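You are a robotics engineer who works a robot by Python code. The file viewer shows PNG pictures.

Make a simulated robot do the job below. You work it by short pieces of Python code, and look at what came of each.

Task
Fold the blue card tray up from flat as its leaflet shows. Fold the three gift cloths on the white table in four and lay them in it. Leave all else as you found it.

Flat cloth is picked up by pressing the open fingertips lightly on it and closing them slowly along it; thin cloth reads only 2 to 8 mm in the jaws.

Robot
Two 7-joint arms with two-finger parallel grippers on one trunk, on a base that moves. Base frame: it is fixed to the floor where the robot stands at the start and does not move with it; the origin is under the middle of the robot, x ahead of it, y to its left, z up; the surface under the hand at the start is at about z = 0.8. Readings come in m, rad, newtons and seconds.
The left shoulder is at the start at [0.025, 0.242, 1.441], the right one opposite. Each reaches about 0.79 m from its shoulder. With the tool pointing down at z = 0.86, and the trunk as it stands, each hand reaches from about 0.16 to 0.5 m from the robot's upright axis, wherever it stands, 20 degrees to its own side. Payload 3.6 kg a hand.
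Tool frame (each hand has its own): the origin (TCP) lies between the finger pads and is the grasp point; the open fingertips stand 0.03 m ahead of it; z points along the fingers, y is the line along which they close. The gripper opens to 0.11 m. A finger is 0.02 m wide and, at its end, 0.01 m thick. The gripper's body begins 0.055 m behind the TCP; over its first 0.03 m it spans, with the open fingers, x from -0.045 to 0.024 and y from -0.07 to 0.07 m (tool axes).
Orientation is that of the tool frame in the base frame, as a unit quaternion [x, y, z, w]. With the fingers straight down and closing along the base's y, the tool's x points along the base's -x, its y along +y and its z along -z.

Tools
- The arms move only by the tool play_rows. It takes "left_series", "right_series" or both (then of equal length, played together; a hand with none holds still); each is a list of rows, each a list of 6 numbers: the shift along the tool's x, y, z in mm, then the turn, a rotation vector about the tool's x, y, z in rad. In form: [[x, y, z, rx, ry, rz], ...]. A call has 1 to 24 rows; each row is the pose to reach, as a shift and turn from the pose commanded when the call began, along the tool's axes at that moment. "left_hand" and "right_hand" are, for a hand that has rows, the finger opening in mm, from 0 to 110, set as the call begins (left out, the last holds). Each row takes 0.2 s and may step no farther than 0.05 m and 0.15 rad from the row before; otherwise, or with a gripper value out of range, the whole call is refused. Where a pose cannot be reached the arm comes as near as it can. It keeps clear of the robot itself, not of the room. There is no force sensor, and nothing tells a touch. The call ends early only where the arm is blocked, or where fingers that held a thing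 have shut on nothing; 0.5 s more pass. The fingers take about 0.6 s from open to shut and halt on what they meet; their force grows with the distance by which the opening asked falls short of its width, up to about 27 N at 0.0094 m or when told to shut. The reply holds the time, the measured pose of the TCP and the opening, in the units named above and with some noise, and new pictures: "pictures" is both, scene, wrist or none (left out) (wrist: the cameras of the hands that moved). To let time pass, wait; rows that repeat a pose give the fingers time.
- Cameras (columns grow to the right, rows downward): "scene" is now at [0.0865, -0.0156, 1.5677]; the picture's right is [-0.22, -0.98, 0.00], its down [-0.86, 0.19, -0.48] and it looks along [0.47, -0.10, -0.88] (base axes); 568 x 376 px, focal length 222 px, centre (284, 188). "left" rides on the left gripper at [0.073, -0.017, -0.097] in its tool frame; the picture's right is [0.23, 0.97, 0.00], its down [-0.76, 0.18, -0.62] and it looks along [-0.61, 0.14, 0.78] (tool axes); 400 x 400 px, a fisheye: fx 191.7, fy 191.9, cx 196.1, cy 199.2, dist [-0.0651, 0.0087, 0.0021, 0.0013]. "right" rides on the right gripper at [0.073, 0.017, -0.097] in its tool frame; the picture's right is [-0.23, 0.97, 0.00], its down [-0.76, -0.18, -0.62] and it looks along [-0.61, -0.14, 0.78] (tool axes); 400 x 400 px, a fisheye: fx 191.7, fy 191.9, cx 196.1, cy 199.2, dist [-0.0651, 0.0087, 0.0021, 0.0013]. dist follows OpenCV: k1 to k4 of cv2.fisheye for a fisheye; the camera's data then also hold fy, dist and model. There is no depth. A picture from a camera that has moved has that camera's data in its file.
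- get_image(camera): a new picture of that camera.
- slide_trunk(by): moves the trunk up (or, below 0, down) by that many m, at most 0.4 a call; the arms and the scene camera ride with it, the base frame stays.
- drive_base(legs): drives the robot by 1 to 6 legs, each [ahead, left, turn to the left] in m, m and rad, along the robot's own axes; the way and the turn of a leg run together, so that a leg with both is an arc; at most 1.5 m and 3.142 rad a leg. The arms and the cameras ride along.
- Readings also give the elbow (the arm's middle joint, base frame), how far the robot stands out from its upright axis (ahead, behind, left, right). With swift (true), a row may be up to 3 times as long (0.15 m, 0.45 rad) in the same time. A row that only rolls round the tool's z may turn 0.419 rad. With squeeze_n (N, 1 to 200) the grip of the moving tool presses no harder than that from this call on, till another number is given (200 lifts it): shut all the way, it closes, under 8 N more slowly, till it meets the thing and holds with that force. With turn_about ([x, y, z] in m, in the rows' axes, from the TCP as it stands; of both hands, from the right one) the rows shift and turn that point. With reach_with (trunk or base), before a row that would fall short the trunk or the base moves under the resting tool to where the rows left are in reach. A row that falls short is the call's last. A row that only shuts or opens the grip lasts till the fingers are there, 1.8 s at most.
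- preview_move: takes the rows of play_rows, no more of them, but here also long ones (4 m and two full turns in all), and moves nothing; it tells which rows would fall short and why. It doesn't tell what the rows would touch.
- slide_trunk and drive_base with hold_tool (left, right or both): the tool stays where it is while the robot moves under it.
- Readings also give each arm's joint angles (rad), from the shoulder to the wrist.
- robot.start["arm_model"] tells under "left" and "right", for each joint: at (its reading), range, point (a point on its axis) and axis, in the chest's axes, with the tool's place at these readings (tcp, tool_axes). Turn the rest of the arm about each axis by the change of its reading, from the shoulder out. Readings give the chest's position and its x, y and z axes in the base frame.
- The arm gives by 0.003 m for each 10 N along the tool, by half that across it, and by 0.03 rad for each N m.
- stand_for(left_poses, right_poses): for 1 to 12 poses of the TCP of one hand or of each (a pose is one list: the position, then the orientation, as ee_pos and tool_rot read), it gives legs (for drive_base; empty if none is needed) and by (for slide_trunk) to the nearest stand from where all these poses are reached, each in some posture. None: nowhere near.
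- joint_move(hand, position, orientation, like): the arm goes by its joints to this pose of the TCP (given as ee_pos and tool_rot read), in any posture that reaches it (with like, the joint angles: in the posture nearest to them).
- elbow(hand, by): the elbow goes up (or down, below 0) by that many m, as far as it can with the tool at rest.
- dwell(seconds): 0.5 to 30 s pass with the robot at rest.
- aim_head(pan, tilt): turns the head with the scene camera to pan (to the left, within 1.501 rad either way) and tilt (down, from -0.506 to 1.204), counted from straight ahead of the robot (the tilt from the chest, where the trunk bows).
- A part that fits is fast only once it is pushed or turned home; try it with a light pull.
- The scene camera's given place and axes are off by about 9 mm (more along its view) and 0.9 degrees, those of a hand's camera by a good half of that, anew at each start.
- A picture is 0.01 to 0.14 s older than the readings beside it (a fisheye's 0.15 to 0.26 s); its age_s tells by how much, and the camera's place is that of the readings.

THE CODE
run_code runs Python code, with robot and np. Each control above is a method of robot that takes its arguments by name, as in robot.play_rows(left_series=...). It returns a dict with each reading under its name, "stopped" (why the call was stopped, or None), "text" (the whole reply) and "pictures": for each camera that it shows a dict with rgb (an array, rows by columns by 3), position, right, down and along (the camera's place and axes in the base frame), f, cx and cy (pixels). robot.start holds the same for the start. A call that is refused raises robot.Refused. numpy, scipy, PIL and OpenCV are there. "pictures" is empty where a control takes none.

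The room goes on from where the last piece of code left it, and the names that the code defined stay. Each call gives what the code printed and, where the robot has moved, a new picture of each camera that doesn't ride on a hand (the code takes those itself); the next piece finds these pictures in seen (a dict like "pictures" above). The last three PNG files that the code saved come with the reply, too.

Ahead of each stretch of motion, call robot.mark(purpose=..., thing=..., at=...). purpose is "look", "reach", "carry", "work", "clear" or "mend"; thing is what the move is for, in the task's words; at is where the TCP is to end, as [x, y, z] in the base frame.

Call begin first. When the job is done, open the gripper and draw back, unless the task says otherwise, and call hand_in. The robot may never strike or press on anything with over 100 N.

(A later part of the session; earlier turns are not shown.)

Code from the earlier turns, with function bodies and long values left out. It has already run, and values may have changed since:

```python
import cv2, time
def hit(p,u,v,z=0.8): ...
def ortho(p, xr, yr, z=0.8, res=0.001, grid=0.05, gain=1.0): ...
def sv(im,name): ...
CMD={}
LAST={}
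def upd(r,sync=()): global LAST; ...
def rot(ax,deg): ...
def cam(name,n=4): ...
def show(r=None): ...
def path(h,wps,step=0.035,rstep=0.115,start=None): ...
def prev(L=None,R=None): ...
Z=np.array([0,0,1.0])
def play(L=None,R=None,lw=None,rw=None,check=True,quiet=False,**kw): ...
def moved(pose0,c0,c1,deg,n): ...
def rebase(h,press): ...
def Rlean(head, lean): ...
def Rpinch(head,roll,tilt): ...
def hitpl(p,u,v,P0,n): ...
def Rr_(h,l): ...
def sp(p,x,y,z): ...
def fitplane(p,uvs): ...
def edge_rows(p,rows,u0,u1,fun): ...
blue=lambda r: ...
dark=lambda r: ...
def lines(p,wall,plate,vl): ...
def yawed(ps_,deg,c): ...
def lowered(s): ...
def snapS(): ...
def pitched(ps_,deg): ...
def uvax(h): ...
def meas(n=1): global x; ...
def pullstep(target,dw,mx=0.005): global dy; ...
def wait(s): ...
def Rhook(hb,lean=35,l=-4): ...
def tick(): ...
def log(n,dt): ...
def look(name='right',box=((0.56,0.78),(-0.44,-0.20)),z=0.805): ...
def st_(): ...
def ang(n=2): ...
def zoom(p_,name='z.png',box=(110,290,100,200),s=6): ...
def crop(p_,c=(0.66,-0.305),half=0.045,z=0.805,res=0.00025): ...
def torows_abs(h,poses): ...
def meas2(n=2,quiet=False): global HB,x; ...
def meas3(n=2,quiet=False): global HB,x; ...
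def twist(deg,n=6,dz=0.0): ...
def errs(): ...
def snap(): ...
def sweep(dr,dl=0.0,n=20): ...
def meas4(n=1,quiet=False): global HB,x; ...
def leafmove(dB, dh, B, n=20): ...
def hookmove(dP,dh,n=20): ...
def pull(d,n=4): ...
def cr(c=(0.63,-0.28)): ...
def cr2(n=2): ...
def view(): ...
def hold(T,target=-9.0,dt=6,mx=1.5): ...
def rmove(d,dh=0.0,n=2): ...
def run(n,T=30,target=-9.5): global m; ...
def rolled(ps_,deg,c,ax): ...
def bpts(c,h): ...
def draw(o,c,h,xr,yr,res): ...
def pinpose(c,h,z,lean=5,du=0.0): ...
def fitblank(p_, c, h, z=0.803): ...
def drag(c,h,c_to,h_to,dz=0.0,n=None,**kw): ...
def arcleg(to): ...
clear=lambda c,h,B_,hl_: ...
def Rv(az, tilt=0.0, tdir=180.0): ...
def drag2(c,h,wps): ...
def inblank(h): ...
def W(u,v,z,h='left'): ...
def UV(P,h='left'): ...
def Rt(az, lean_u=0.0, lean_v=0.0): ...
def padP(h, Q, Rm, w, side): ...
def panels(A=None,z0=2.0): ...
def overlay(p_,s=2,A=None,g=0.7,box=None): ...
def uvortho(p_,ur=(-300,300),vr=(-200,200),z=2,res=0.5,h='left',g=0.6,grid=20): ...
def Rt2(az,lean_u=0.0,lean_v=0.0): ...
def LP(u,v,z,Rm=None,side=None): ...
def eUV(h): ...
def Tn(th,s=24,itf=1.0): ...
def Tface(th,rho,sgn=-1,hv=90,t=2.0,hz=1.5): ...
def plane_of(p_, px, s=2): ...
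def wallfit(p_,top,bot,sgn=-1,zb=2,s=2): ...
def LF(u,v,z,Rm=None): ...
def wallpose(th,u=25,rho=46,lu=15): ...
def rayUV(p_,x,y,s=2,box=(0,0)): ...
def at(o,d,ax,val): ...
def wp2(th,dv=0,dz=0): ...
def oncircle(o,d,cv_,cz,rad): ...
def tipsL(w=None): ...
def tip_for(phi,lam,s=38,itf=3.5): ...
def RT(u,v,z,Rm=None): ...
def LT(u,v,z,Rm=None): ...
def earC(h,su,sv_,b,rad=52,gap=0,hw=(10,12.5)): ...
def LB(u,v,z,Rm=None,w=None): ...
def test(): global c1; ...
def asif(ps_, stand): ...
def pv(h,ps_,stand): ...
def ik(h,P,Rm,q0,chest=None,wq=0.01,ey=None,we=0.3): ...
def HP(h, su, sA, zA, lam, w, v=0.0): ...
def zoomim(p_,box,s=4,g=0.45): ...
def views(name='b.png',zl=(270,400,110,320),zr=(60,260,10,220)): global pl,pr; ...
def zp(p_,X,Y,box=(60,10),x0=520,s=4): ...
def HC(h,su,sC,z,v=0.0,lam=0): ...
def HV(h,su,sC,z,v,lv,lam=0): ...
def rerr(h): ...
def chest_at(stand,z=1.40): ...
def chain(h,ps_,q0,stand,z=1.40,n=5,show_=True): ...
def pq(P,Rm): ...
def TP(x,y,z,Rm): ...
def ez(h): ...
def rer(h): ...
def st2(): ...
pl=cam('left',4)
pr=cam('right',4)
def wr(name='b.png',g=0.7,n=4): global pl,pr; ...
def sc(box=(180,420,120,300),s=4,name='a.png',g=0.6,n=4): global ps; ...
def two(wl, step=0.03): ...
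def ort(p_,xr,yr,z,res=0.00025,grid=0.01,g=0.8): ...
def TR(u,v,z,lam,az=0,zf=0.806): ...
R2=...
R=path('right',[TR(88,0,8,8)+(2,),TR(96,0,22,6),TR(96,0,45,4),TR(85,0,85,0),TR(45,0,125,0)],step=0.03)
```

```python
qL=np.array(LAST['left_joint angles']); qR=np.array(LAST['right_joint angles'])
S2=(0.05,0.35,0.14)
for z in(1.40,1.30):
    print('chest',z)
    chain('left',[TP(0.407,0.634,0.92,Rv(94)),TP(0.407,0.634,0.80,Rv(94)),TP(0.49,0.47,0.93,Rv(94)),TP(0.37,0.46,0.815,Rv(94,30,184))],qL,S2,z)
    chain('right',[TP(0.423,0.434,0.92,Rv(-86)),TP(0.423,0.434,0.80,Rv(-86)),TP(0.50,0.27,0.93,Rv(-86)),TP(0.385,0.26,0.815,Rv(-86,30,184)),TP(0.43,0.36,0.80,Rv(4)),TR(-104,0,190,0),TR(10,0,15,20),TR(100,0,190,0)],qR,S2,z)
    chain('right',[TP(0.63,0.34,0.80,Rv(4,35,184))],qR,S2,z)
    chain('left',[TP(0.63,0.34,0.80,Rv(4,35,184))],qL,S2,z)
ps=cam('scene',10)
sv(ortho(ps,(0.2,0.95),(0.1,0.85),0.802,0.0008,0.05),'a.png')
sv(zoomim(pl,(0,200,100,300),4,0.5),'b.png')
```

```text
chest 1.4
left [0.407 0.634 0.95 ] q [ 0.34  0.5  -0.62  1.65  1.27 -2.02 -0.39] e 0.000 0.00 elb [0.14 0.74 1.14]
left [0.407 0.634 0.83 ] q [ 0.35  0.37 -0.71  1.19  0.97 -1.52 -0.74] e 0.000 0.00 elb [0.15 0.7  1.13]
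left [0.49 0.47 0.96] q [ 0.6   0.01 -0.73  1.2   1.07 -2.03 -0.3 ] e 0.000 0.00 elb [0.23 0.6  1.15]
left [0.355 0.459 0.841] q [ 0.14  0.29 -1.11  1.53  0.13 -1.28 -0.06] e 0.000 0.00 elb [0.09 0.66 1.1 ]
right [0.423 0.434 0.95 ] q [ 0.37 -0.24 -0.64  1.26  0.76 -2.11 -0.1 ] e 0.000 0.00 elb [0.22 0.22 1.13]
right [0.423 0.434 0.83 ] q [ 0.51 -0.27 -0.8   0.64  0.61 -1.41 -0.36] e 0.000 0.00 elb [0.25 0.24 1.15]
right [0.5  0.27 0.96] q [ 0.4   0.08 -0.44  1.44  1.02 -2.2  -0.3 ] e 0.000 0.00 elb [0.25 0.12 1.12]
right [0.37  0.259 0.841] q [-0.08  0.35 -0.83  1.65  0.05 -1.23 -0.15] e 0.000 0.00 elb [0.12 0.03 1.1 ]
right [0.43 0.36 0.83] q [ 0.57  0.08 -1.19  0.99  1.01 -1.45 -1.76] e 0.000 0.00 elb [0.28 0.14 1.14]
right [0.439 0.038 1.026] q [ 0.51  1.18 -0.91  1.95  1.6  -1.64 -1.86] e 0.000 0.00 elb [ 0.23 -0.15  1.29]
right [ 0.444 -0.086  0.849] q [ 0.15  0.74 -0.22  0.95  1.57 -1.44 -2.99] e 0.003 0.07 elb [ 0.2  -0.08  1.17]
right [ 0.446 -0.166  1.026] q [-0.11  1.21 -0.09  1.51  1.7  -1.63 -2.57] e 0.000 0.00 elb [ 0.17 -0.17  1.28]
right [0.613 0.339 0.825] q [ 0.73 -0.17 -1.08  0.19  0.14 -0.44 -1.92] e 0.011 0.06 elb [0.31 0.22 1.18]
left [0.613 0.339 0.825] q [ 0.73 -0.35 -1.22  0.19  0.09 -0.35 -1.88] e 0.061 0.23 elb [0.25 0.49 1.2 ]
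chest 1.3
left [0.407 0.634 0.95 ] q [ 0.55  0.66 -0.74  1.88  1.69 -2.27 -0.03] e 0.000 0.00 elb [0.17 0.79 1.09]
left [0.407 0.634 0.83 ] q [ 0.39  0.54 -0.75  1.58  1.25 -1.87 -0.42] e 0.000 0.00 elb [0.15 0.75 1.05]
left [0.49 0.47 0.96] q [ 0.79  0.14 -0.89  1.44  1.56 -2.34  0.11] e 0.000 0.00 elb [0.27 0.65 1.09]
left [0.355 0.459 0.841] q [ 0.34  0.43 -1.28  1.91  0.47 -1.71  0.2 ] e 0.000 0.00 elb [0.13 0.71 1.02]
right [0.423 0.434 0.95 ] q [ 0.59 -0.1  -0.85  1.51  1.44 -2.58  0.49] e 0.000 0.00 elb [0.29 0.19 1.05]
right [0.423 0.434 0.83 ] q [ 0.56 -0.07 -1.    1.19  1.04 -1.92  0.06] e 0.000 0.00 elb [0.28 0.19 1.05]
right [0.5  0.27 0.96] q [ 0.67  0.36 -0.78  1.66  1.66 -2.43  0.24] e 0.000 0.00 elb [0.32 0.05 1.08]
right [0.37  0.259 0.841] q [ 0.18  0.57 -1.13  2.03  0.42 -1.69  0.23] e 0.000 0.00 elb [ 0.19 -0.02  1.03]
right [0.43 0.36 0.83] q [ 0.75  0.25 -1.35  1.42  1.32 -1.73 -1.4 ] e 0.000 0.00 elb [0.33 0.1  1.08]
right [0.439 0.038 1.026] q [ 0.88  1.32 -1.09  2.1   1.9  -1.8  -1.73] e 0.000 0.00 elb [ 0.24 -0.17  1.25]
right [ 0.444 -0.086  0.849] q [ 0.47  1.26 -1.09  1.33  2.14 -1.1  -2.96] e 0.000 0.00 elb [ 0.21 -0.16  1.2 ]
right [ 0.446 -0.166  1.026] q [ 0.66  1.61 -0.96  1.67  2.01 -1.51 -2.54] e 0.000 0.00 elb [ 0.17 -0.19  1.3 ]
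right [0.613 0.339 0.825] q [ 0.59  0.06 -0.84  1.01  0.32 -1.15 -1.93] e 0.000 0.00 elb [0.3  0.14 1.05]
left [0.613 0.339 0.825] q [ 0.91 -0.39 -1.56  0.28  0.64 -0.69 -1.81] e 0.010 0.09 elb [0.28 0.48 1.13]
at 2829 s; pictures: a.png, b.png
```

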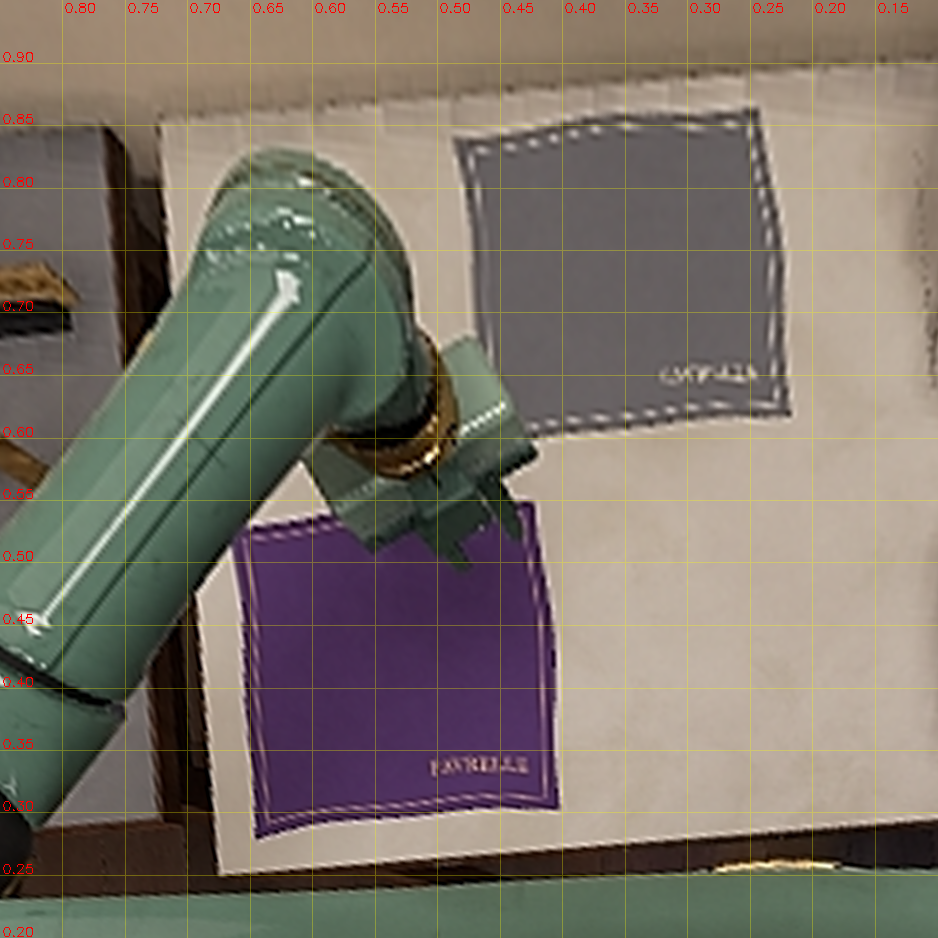

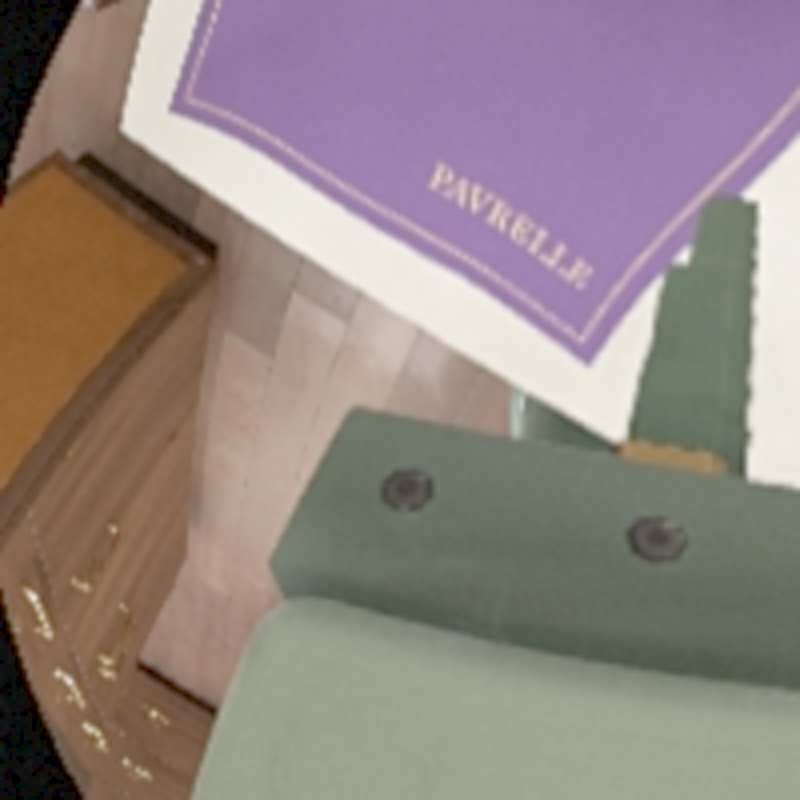

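```python
ims=[]
for p_ in(pl,pr):
    im=ortho(p_,(-0.45,0.55),(-0.25,0.75),0.2,0.0015,0.1); im=(255*(im/255.)**0.6).astype(np.uint8)
    c=(int((0.75-0.224)/0.0015),int((0.55-0.0685)/0.0015)); cv2.circle(im,c,int(0.3/0.0015),(255,0,0),1); cv2.circle(im,c,3,(255,0,0),-1)
    ims.append(im)
sv(np.hstack(ims),'a.png')
print({k:(v if len(str(v))<300 else '...') for k,v in robot.start.items() if k not in('pictures','arm_model','text')})
```

```text
{'stopped': None, 't': 0.0, 'left_ee_pos': [0.4072, 0.038, 1.004], 'left_tool_rot': [-0.001, 1.0, -0.003, -0.003], 'left_width': 0.11, 'left_joint angles': [0.374, -0.155, -0.487, 1.389, 0.838, -2.227, 1.312], 'left_elbow': [0.157, 0.18, 1.1641], 'right_ee_pos': [0.4145, -0.2896, 0.9621], 'right_tool_rot': [-0.002, 1.0, 0.004, 0.0], 'right_width': 0.11, 'right_joint angles': [0.278, -0.093, 0.274, 1.457, 2.285, 2.082, 2.171], 'right_elbow': [0.133, -0.2209, 1.1481], 'trunk travel left (down, up)': [-0.554, 0.209], 'robot x, y, heading': [0.0012, -0.0013, 0.002], 'stands out': [0.47, 0.27, 0.3, 0.36], 'chest position': [0.0053, -0.0, 1.4411], 'chest axes': [[0.9999, 0.0, -0.0143], [0.0, 1.0, 0.0001], [0.0143, -0.0001, 0.9999]], 'head pan, tilt': [-0.22, 1.07]}
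at 2829 s; pictures: a.png
```

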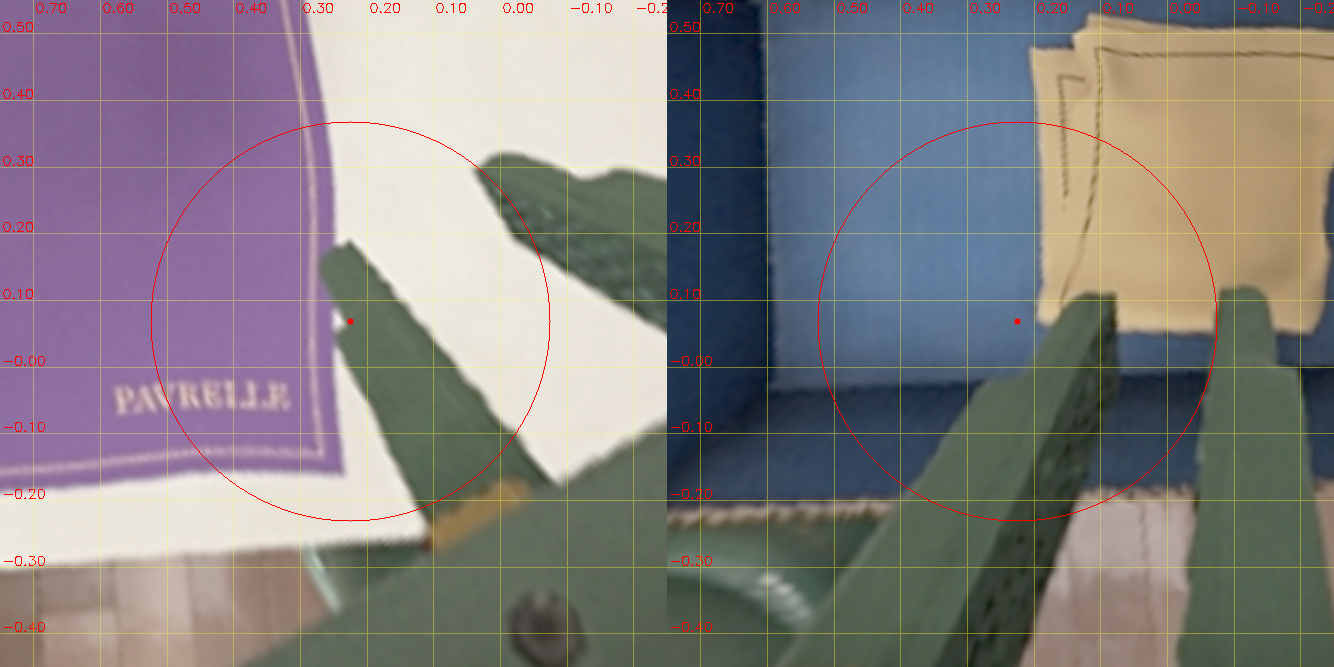

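```python
sv(np.vstack([zoomim(ps,(350,500,215,285),7,0.35),zoomim(ps,(90,240,265,335),7,0.35)]),'a.png')
for uv in[(387,260),(390,256)]: print(uv,np.round(hit(ps,uv[0],uv[1],0.0),3))
```

```text
(387, 260) [ 0.383 -0.52   0.   ]
(390, 256) [ 0.405 -0.55  -0.   ]
at 2829 s; pictures: a.png
```

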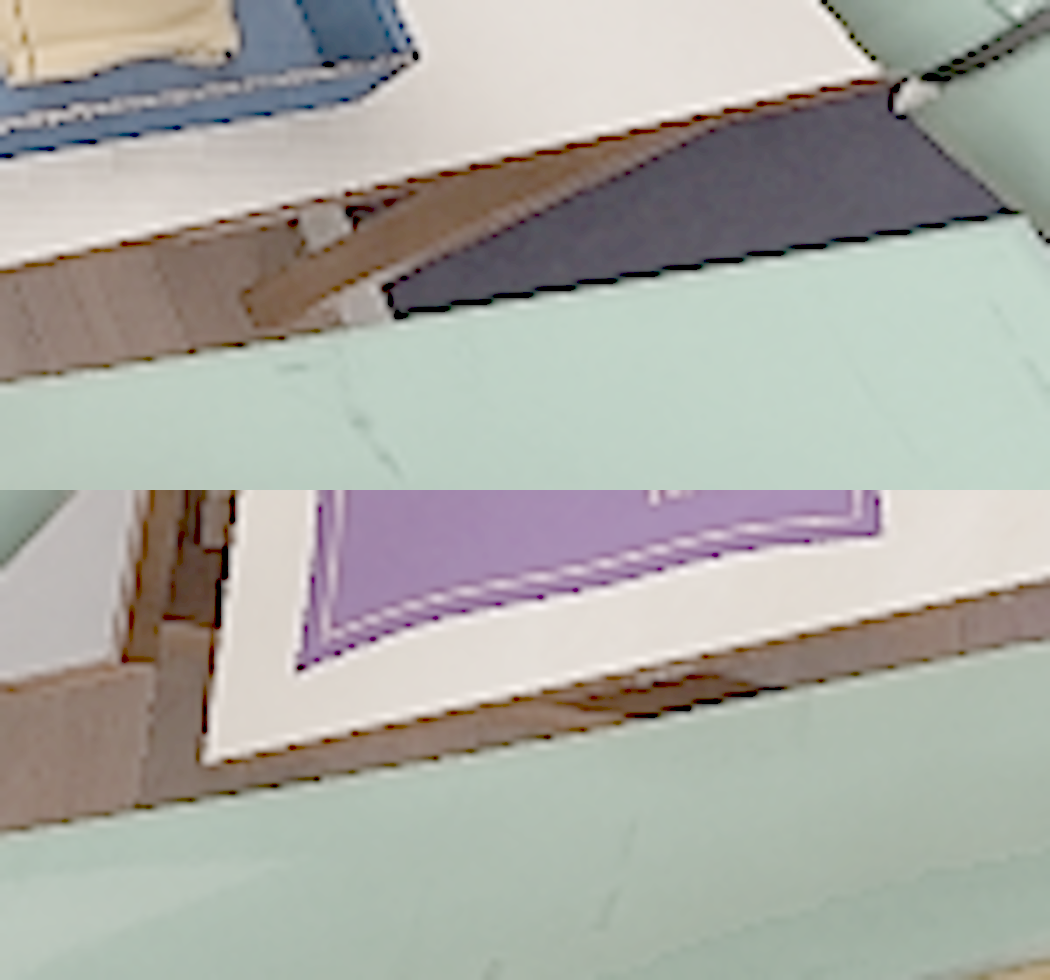

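```python
S2=(0.075,0.275,0.12)
for z in(1.30,1.25):
    print('chest',z)
    chain('left',[TP(0.407,0.634,0.91,Rv(94)),TP(0.407,0.634,0.80,Rv(94)),TP(0.50,0.40,0.93,Rv(94)),TP(0.39,0.39,0.815,Rv(94,30,184)),TP(0.63,0.35,0.80,Rv(5,30,185)),TP(0.35,0.28,0.80,Rv(5,10,185))],qL,S2,z)
    chain('right',[TP(0.423,0.434,0.91,Rv(-86)),TP(0.423,0.434,0.80,Rv(-86)),TP(0.515,0.20,0.93,Rv(-86)),TP(0.405,0.19,0.815,Rv(-86,30,184)),TP(0.45,0.29,0.80,Rv(4)),TR(-104,0,190,0),TR(10,0,15,20),TR(100,0,190,0),TR(-10,0,15,-20)],qR,S2,z)
```

```text
chest 1.3
left [0.407 0.634 0.94 ] q [ 0.38  0.86 -0.58  1.91  1.65 -2.1  -0.27] e 0.000 0.00 elb [0.14 0.76 1.11]
left [0.407 0.634 0.83 ] q [ 0.26  0.71 -0.59  1.64  1.29 -1.79 -0.58] e 0.000 0.00 elb [0.13 0.72 1.07]
left [0.5  0.4  0.96] q [ 0.75  0.21 -0.89  1.55  1.61 -2.38  0.19] e 0.000 0.00 elb [0.29 0.59 1.09]
left [0.375 0.389 0.841] q [ 0.32  0.46 -1.28  1.95  0.46 -1.71  0.22] e 0.000 0.00 elb [0.16 0.64 1.03]
left [0.615 0.349 0.826] q [ 0.96 -0.02 -1.62  0.81  0.86 -1.03 -1.66] e 0.000 0.00 elb [0.33 0.51 1.12]
left [0.345 0.28  0.83 ] q [ 0.76  0.14 -1.71  1.68  1.11 -1.77 -0.96] e 0.000 0.00 elb [0.28 0.56 1.07]
right [0.423 0.434 0.94 ] q [ 0.55 -0.38 -0.81  1.24  1.07 -2.4   0.31] e 0.000 0.00 elb [0.27 0.19 1.07]
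right [0.423 0.434 0.83 ] q [ 0.58 -0.34 -0.99  0.88  0.87 -1.8   0.01] e 0.000 0.00 elb [0.28 0.19 1.07]
right [0.515 0.2   0.96 ] q [ 0.57  0.22 -0.62  1.68  1.65 -2.66  0.3 ] e 0.000 0.00 elb [0.32 0.01 1.05]
right [0.39  0.189 0.841] q [ 0.11  0.52 -1.06  2.02  0.38 -1.69  0.14] e 0.000 0.00 elb [ 0.19 -0.09  1.02]
right [0.45 0.29 0.83] q [ 0.7   0.2  -1.29  1.41  1.28 -1.78 -1.42] e 0.000 0.00 elb [0.34 0.03 1.07]
right [0.439 0.038 1.026] q [ 0.88  1.11 -1.08  2.21  1.92 -2.   -1.38] e 0.000 0.00 elb [ 0.29 -0.21  1.21]
right [ 0.444 -0.086  0.849] q [ 0.36  1.23 -0.98  1.6   1.86 -1.06 -2.64] e 0.000 0.00 elb [ 0.22 -0.24  1.19]
right [ 0.446 -0.166  1.026] q [ 0.55  1.6  -0.85  1.94  1.93 -1.53 -2.24] e 0.000 0.00 elb [ 0.19 -0.27  1.3 ]
right [ 0.442 -0.046  0.849] q [ 0.5   0.96 -1.11  1.82  1.29 -1.89 -1.59] e 0.000 0.00 elb [ 0.26 -0.19  1.13]
chest 1.25
left [0.407 0.634 0.94 ] q [ 0.52  0.96 -0.65  1.99  1.83 -2.17 -0.14] e 0.000 0.00 elb [0.16 0.78 1.09]
left [0.407 0.634 0.83 ] q [ 0.33  0.81 -0.63  1.78  1.45 -1.9  -0.43] e 0.000 0.00 elb [0.14 0.74 1.04]
left [0.5  0.4  0.96] q [ 0.94  0.29 -1.03  1.62  1.85 -2.39  0.34] e 0.000 0.00 elb [0.32 0.61 1.08]
left [0.375 0.389 0.841] q [ 0.47  0.5  -1.36  2.1   0.67 -1.92  0.4 ] e 0.000 0.00 elb [0.19 0.66 1.  ]
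left [0.615 0.349 0.826] q [ 1.06  0.07 -1.64  1.05  0.96 -1.2  -1.55] e 0.000 0.00 elb [0.34 0.54 1.1 ]
left [0.345 0.28  0.83 ] q [ 0.94  0.14 -1.77  1.82  1.29 -1.83 -0.8 ] e 0.000 0.00 elb [0.32 0.56 1.06]
right [0.423 0.434 0.94 ] q [ 0.8  -0.26 -1.05  1.33  1.57 -2.47  0.64] e 0.000 0.00 elb [0.34 0.17 1.06]
right [0.423 0.434 0.83 ] q [ 0.71 -0.25 -1.16  1.08  1.19 -1.97  0.25] e 0.000 0.00 elb [0.32 0.17 1.03]
right [0.515 0.2   0.96 ] q [ 0.88  0.44 -0.97  1.74  1.9  -2.42  0.42] e 0.000 0.00 elb [ 0.38 -0.04  1.08]
right [0.39  0.189 0.841] q [ 0.37  0.61 -1.28  2.18  0.64 -1.92  0.43] e 0.000 0.00 elb [ 0.25 -0.1   1.  ]
right [0.45 0.29 0.83] q [ 0.86  0.26 -1.41  1.55  1.47 -1.84 -1.26] e 0.000 0.00 elb [0.37 0.01 1.05]
right [0.439 0.038 1.026] q [ 1.15  1.15 -1.22  2.25  2.1  -2.02 -1.32] e 0.000 0.00 elb [ 0.3  -0.22  1.2 ]
right [ 0.444 -0.086  0.849] q [ 0.63  1.37 -1.24  1.74  1.94 -1.04 -2.58] e 0.000 0.00 elb [ 0.22 -0.25  1.18]
right [ 0.446 -0.166  1.026] q [ 0.87  1.63 -1.01  1.98  2.07 -1.71 -2.18] e 0.000 0.00 elb [ 0.18 -0.27  1.26]
right [ 0.442 -0.046  0.849] q [ 0.71  1.06 -1.28  1.96  1.46 -1.94 -1.48] e 0.000 0.00 elb [ 0.28 -0.2   1.12]
at 2829 s; pictures: none, as the robot has not moved
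```

```python
S2=(0.075,0.275,0.12)
rl,rr_=asif([TP(0.407,0.636,1.04,Rv(94)),TP(0.423,0.434,1.04,Rv(-86))],S2)
R=path('right',[TP(0.44,0.05,1.01,Rv(-35)),rr_],step=0.042,rstep=0.14)
L=path('left',[rl+(len(R)-2,)],step=0.04,rstep=0.14)
print(len(L),len(R),prev(L,R))
robot.mark(purpose='reach',thing='purple gift cloth',at=[0.423,0.434,0.95])
play(L=L,R=R,lw=40,rw=40,quiet=True)
r=robot.drive_base(legs=[arcleg(S2)]); upd(r,('left','right')); print(r['stopped'])
if not r['stopped']:
    r=robot.slide_trunk(by=-0.12); upd(r,('left','right'))
show()
wr(n=6); ps=cam('scene',8)
sv(np.hstack([ort(pl,(0.26,0.57),(0.56,0.69),0.8013,0.00035),ort(pr,(0.26,0.57),(0.38,0.51),0.8033,0.00035)]),'c.png')
```

```text
11 13 every row is in reach
None
left [0.4056 0.6352 0.9522] err mm [0. 0. 0.] rot err [0. 0. 0.] w 0.0405 elbow [0.1691, 0.8, 1.167] q [0.745, 1.114, -0.967, 2.047, 1.731, -1.852, -0.215]
right [0.4217 0.4342 0.9508] err mm [0. 0. 0.] rot err [0. 0. 0.] w 0.04 elbow [0.406, 0.145, 1.134] q [1.131, -0.147, -1.457, 1.384, 1.707, -2.023, 0.639]
t 2835.7 stopped None base [0.0738, 0.2705, 0.122] out [0.43, 0.32, 0.59, 0.3] chest [0.101, 0.2765, 1.2827]
at 2836 s; pictures: scene, b.png, c.png
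```

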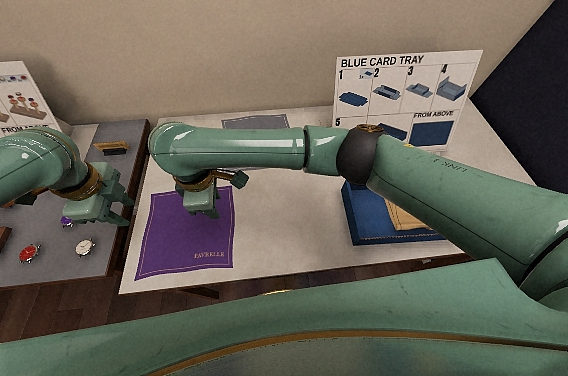

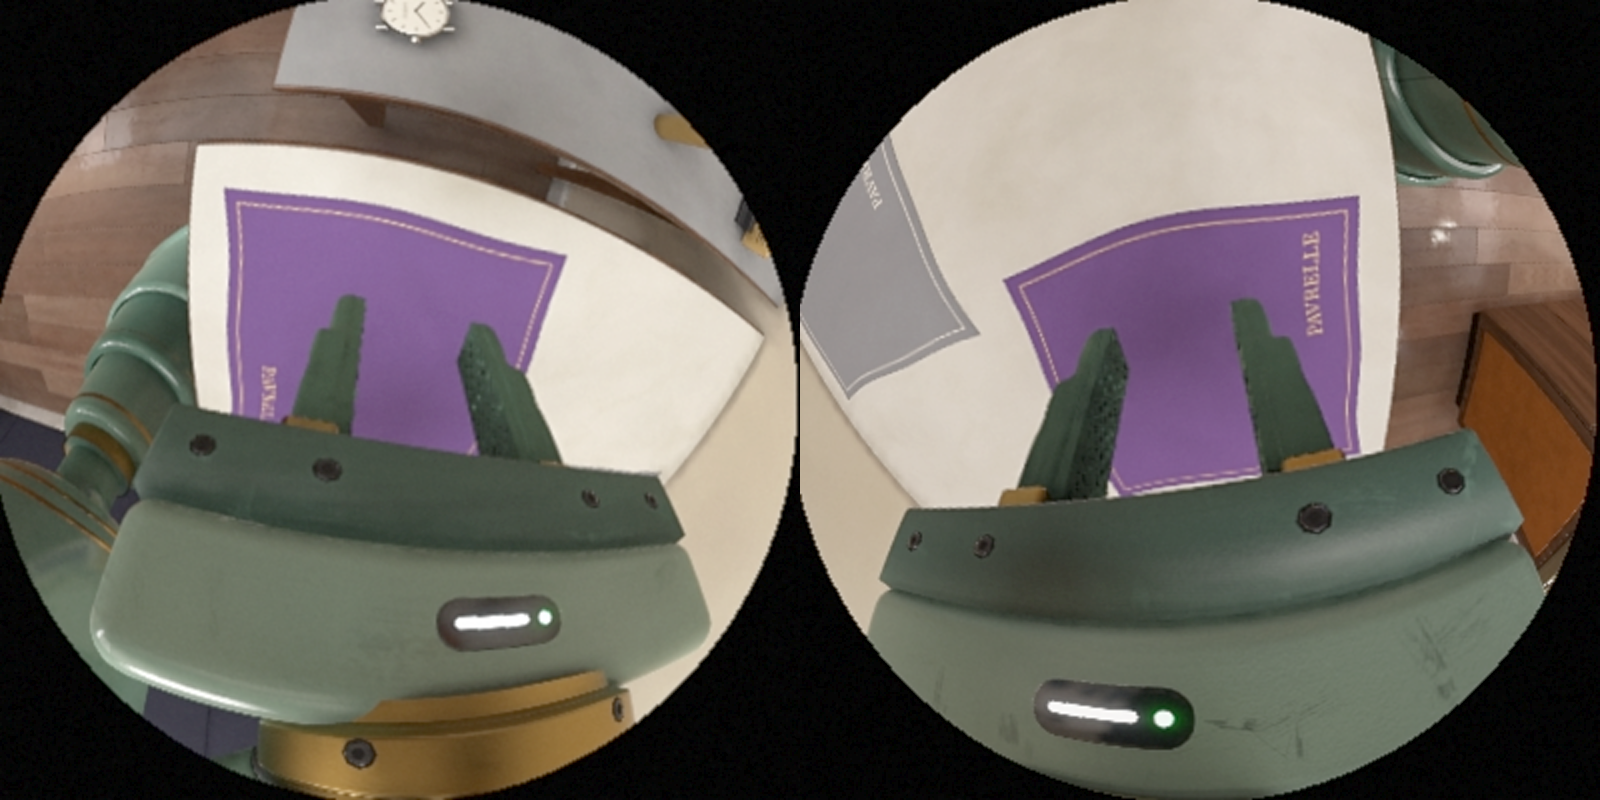

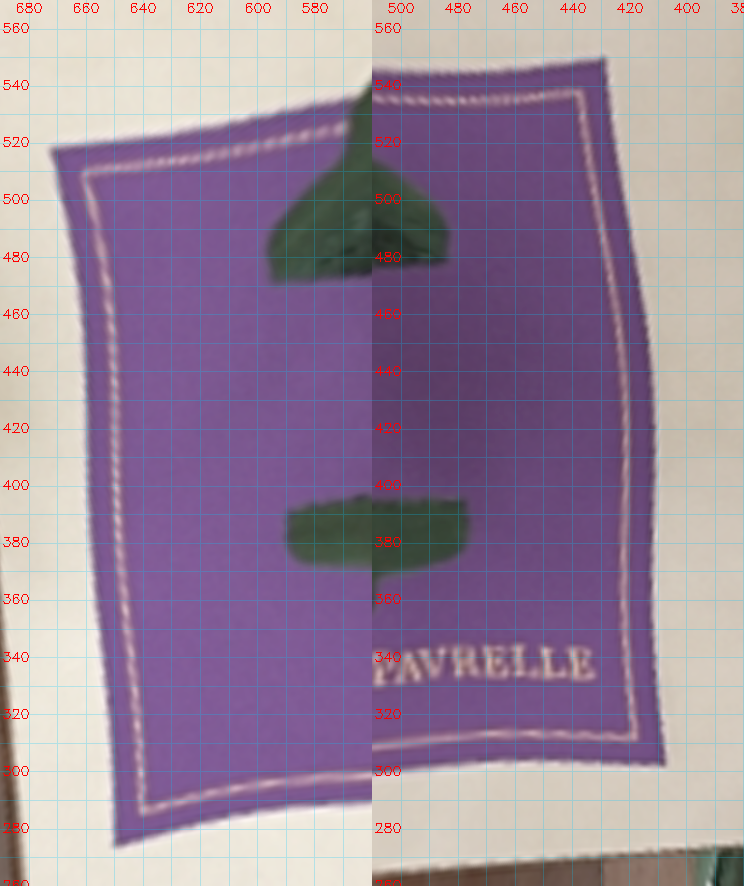

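```python
RYL,RYR=Rv(95),Rv(-85)
gl,gr=(0.398,0.637),(0.424,0.433)
L=path('left',[TP(*gl,0.817,RYL)+(4,),TP(*gl,0.808,RYL)]); R=path('right',[TP(*gr,0.819,RYR)+(4,),TP(*gr,0.810,RYR)])
L+=path('left',[TP(*gl,0.803,RYL),TP(*gl,0.7995,RYL)],start=L[-1]); R+=path('right',[TP(*gr,0.805,RYR),TP(*gr,0.8015,RYR)],start=R[-1])
robot.mark(purpose='reach',thing='purple gift cloth',at=L[-1][0].tolist())
play(L=L,R=R,quiet=True); st2()
wr(n=6)
sv(np.hstack([ort(pl,(0.26,0.57),(0.56,0.69),0.8013,0.00035),ort(pr,(0.26,0.57),(0.38,0.51),0.8033,0.00035)]),'c.png')
```

```text
L [0.8 0.6 0.1] [-0.2 -0.  -0.1] 0.0404 | R [ 0.3 -0.3  0.4] [-0.2 -0.  -0.1] 0.04
at 2838 s; pictures: scene, b.png, c.png
```

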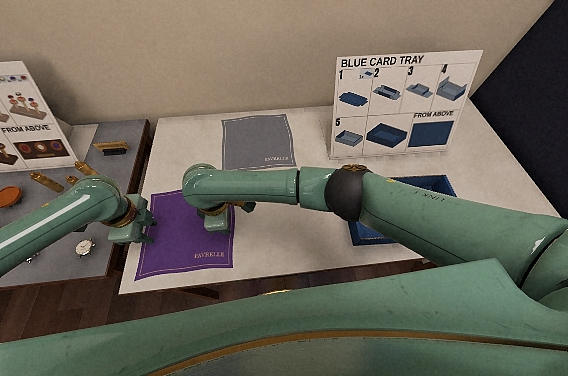

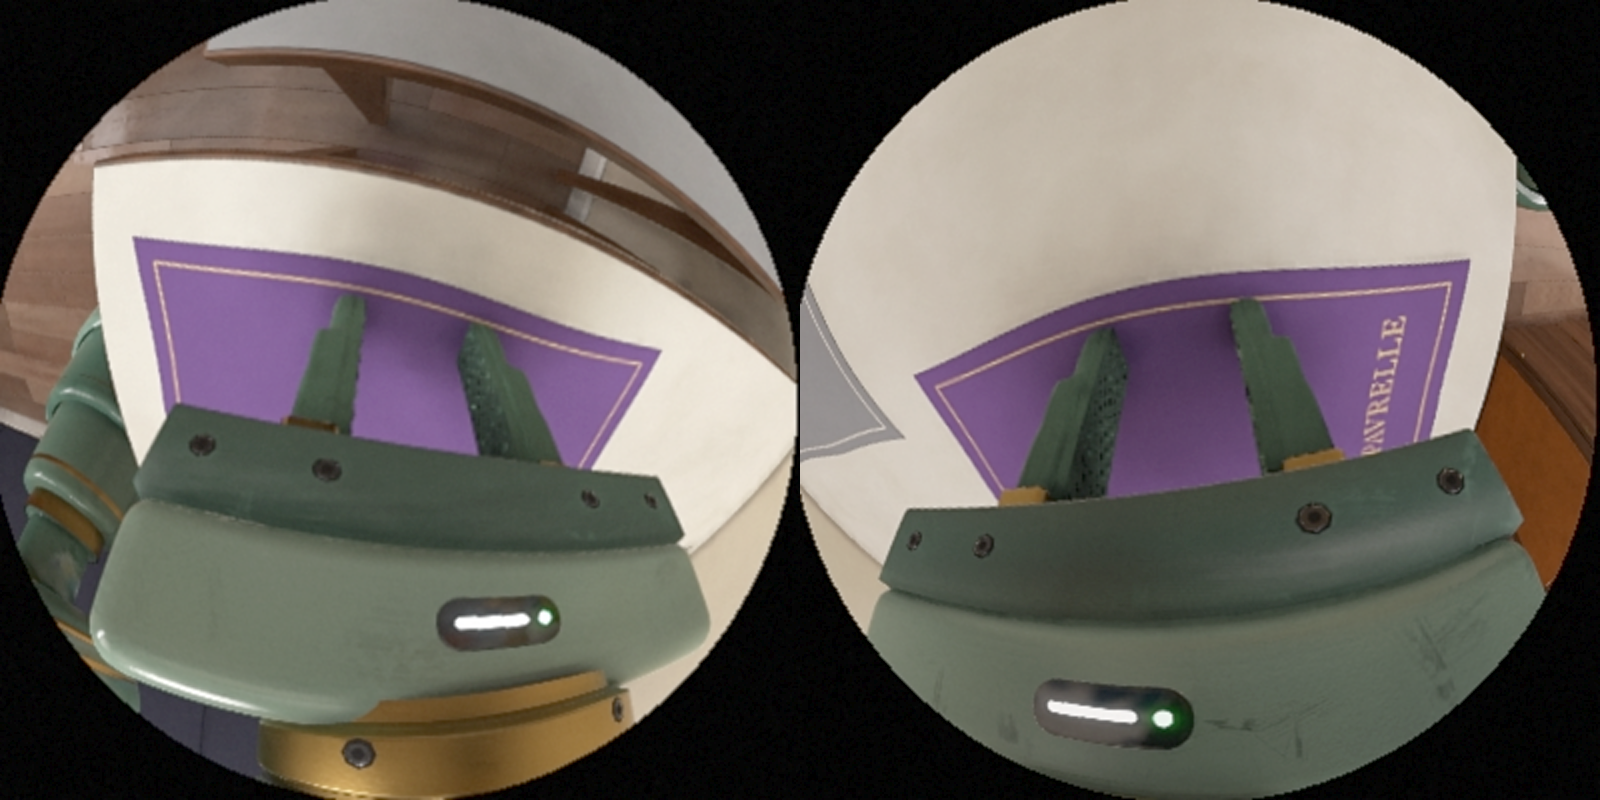

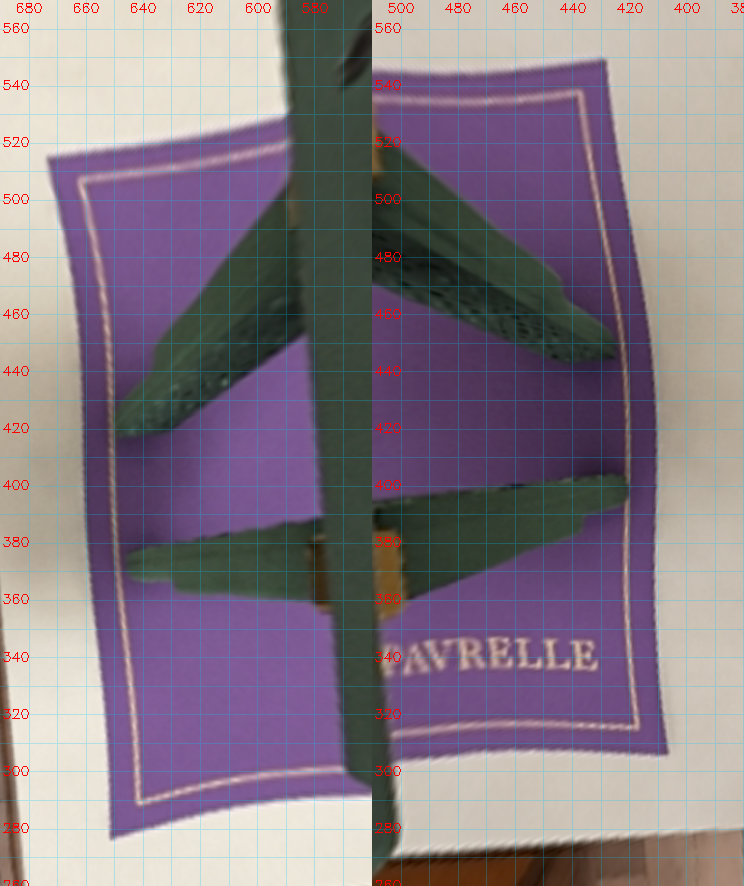

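```python
gr=(0.426,0.433)
play(L=path('left',[TP(*gl,0.7995,RYL),TP(*gl,0.7965,RYL)]),R=path('right',[TP(*gr,0.8015,RYR),TP(*gr,0.7985,RYR)]),quiet=True); st2()
```

```text
L [1.  0.4 2.9] [ 0.1  0.2 -0.1] 0.0396 | R [-0.2 -0.2  3.2] [-0.1 -0.1 -0.1] 0.0399
at 2839 s; pictures: scene
```

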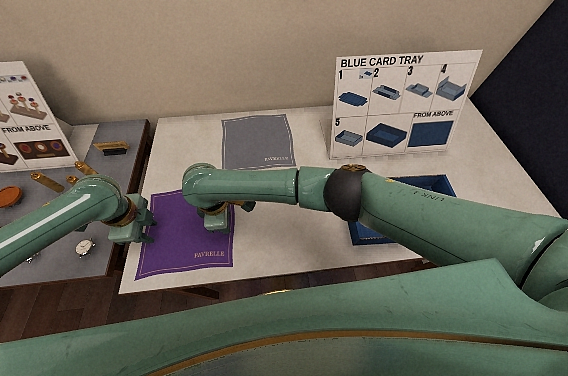

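```python
robot.mark(purpose='work',thing='purple gift cloth',at=CMD['left'][0].tolist())
play(L=[CMD['left']]*7,R=[CMD['right']]*7,lw=0,rw=0,squeeze_n=7.5,quiet=True); st2(); print(LAST['t'])
wr(n=6)
sv(np.hstack([ort(pl,(0.26,0.57),(0.56,0.69),0.7998,0.00035),ort(pr,(0.26,0.57),(0.38,0.51),0.802,0.00035)]),'c.png')
```

```text
L [1.3 0.  3.1] [ 0.1 -0.2 -0.1] 0.0023 | R [ 0.3 -0.2  3.2] [ 0.1 -0.2 -0.1] 0.0022
2842.7
at 2843 s; pictures: scene, b.png, c.png
```

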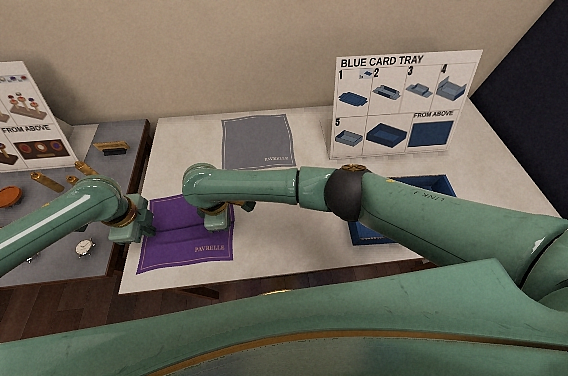

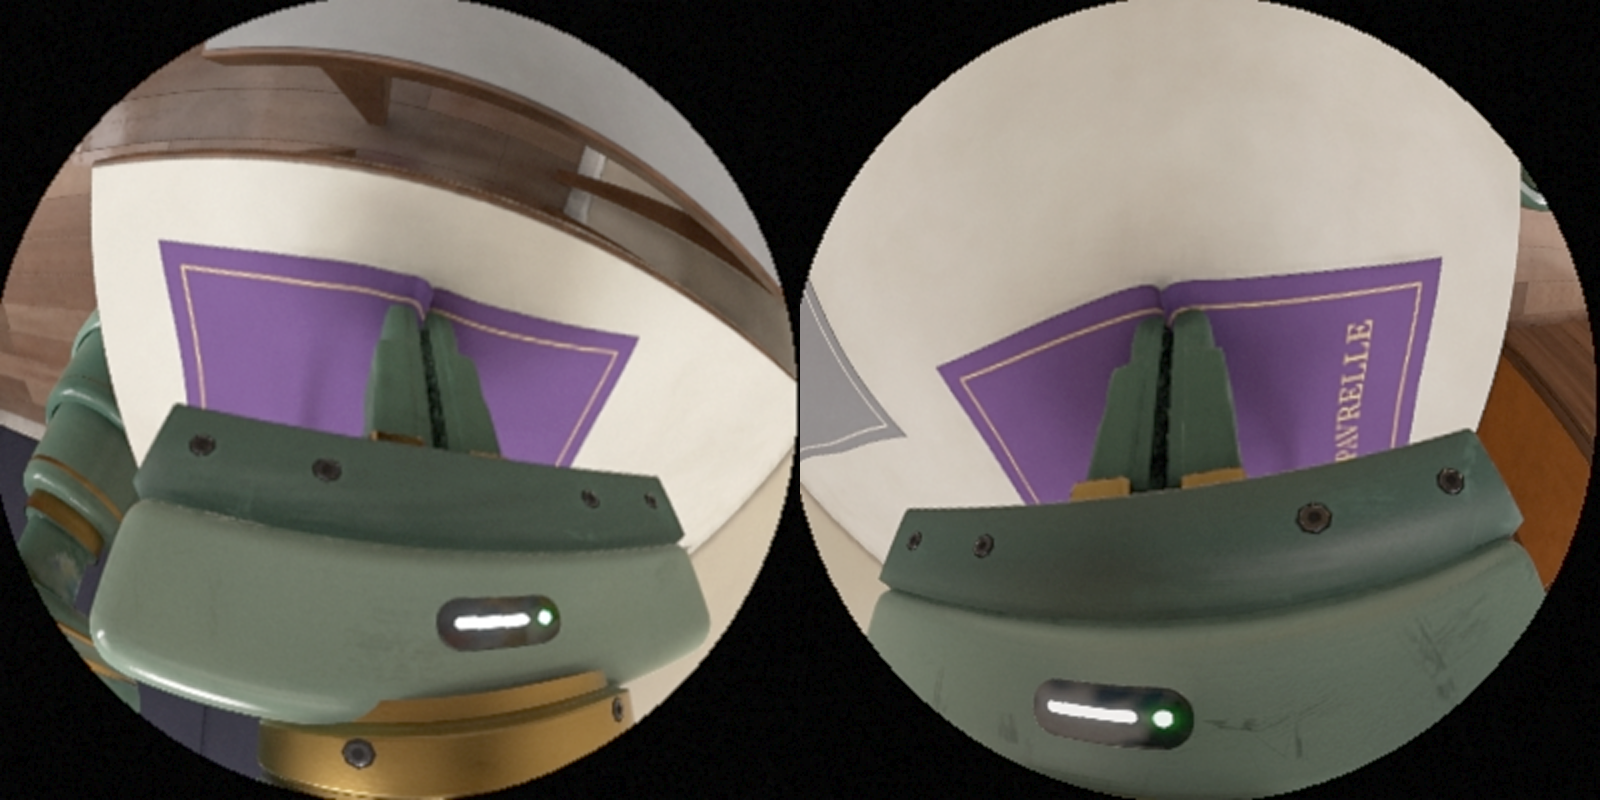

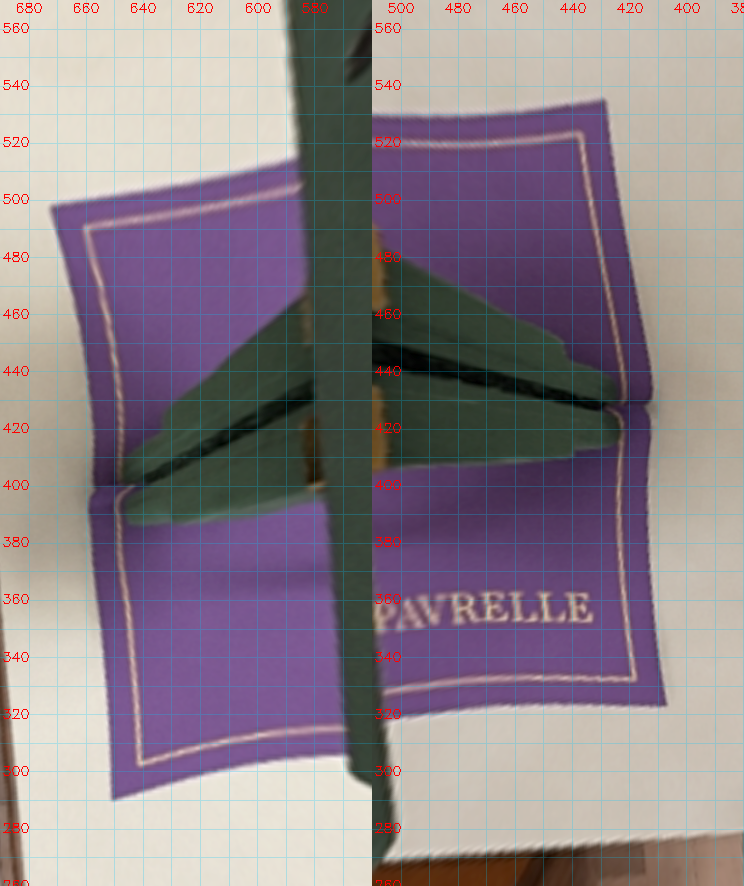

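```python
L,R=two([(0,0,0.02,0,2),(0.002,0,0.08,0,3),(0.01,-0.01,0.125,0,2),(0.035,-0.06,0.135,0,2),(0.075,-0.19,0.135,0,4),(0.088,-0.232,0.13,0,3),(0.088,-0.235,0.125,0,1)],step=0.035)
print(len(L),prev(L,R))
robot.mark(purpose='work',thing='purple gift cloth',at=L[-1][0].tolist())
play(L=L,R=R,lw=0,rw=0,squeeze_n=20,quiet=True); st2()
wr(n=3); sc((150,450,90,300),3)
```

```text
17 every row is in reach
L [ 0.8  0.1 -0.7] [ 0.1 -0.2  0.2] 0.0021 | R [ 1.4 -0.3 -0.5] [ 0.1  0.2 -0.1] 0.0021
at 2847 s; pictures: scene, b.png, a.png
```

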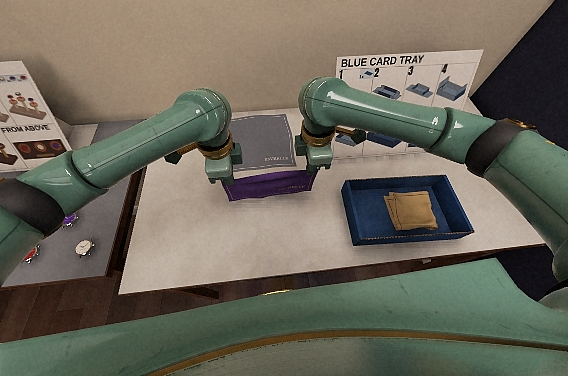

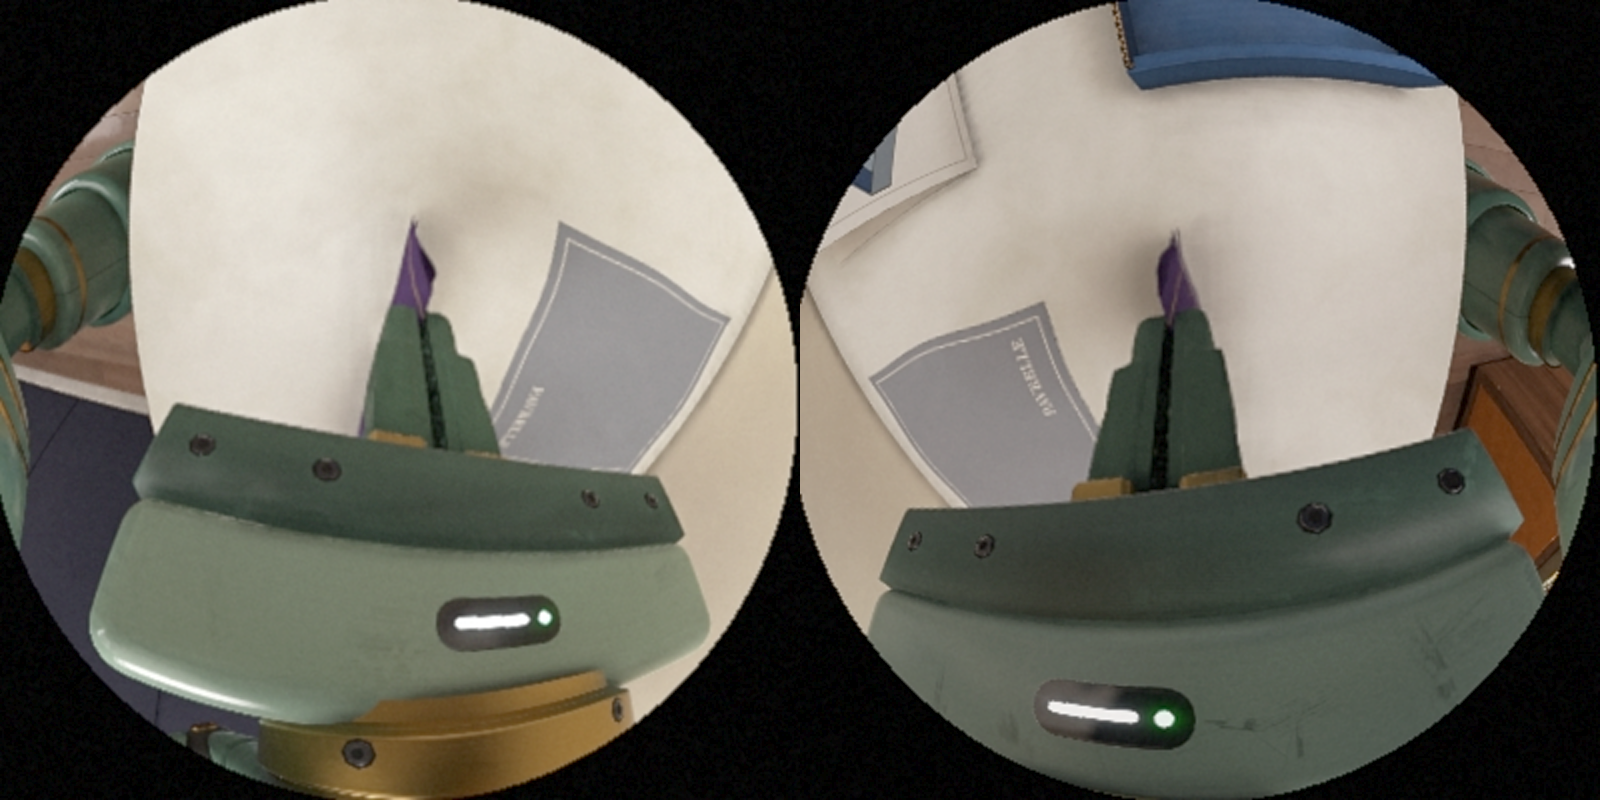

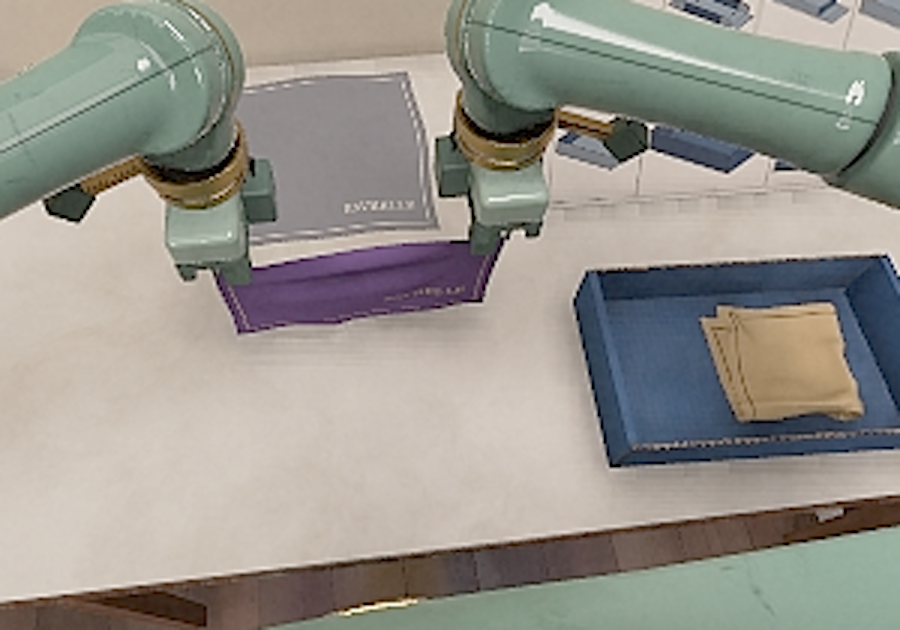

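```python
def lay(wl,hd,step=0.022):
    # from the present tips: (back along the heading, tip height, lean[,n])
    e=np.array([np.cos(np.radians(hd)),np.sin(np.radians(hd)),0]); ax=np.cross(Z,e); out=[]
    for h,R0_,z0 in(('left',RYL,0.8006),('right',RYR,0.8026)):
        t0=LAY0[h]; out.append(path(h,[TP(*(t0-e*w[0])[:2],z0+w[1],rot(ax,w[2])@R0_)+tuple(w[3:]) for w in wl],step=step))
    return out
LAY0={h:CMD[h][0]+CMD[h][1][:,2]*0.03 for h in('left','right')}
LAYW=[(0.01,0.110,-2),(0.03,0.090,-7),(0.055,0.068,-12),(0.08,0.046,-18),(0.102,0.027,-24),(0.12,0.014,-30)]
L,R=lay(LAYW,5)
print(len(L),prev(L,R))
robot.mark(purpose='work',thing='purple gift cloth',at=L[-1][0].tolist())
play(L=L,R=R,quiet=True); st2()
wr(n=3); sc((150,450,90,300),3)
```

```text
11 every row is in reach
L [ 1.2 -0.1 -0.6] [-0.   0.1  0.1] 0.002 | R [ 1.6 -0.8 -0.1] [0.3 0.1 0.2] 0.0021
at 2850 s; pictures: scene, b.png, a.png
```

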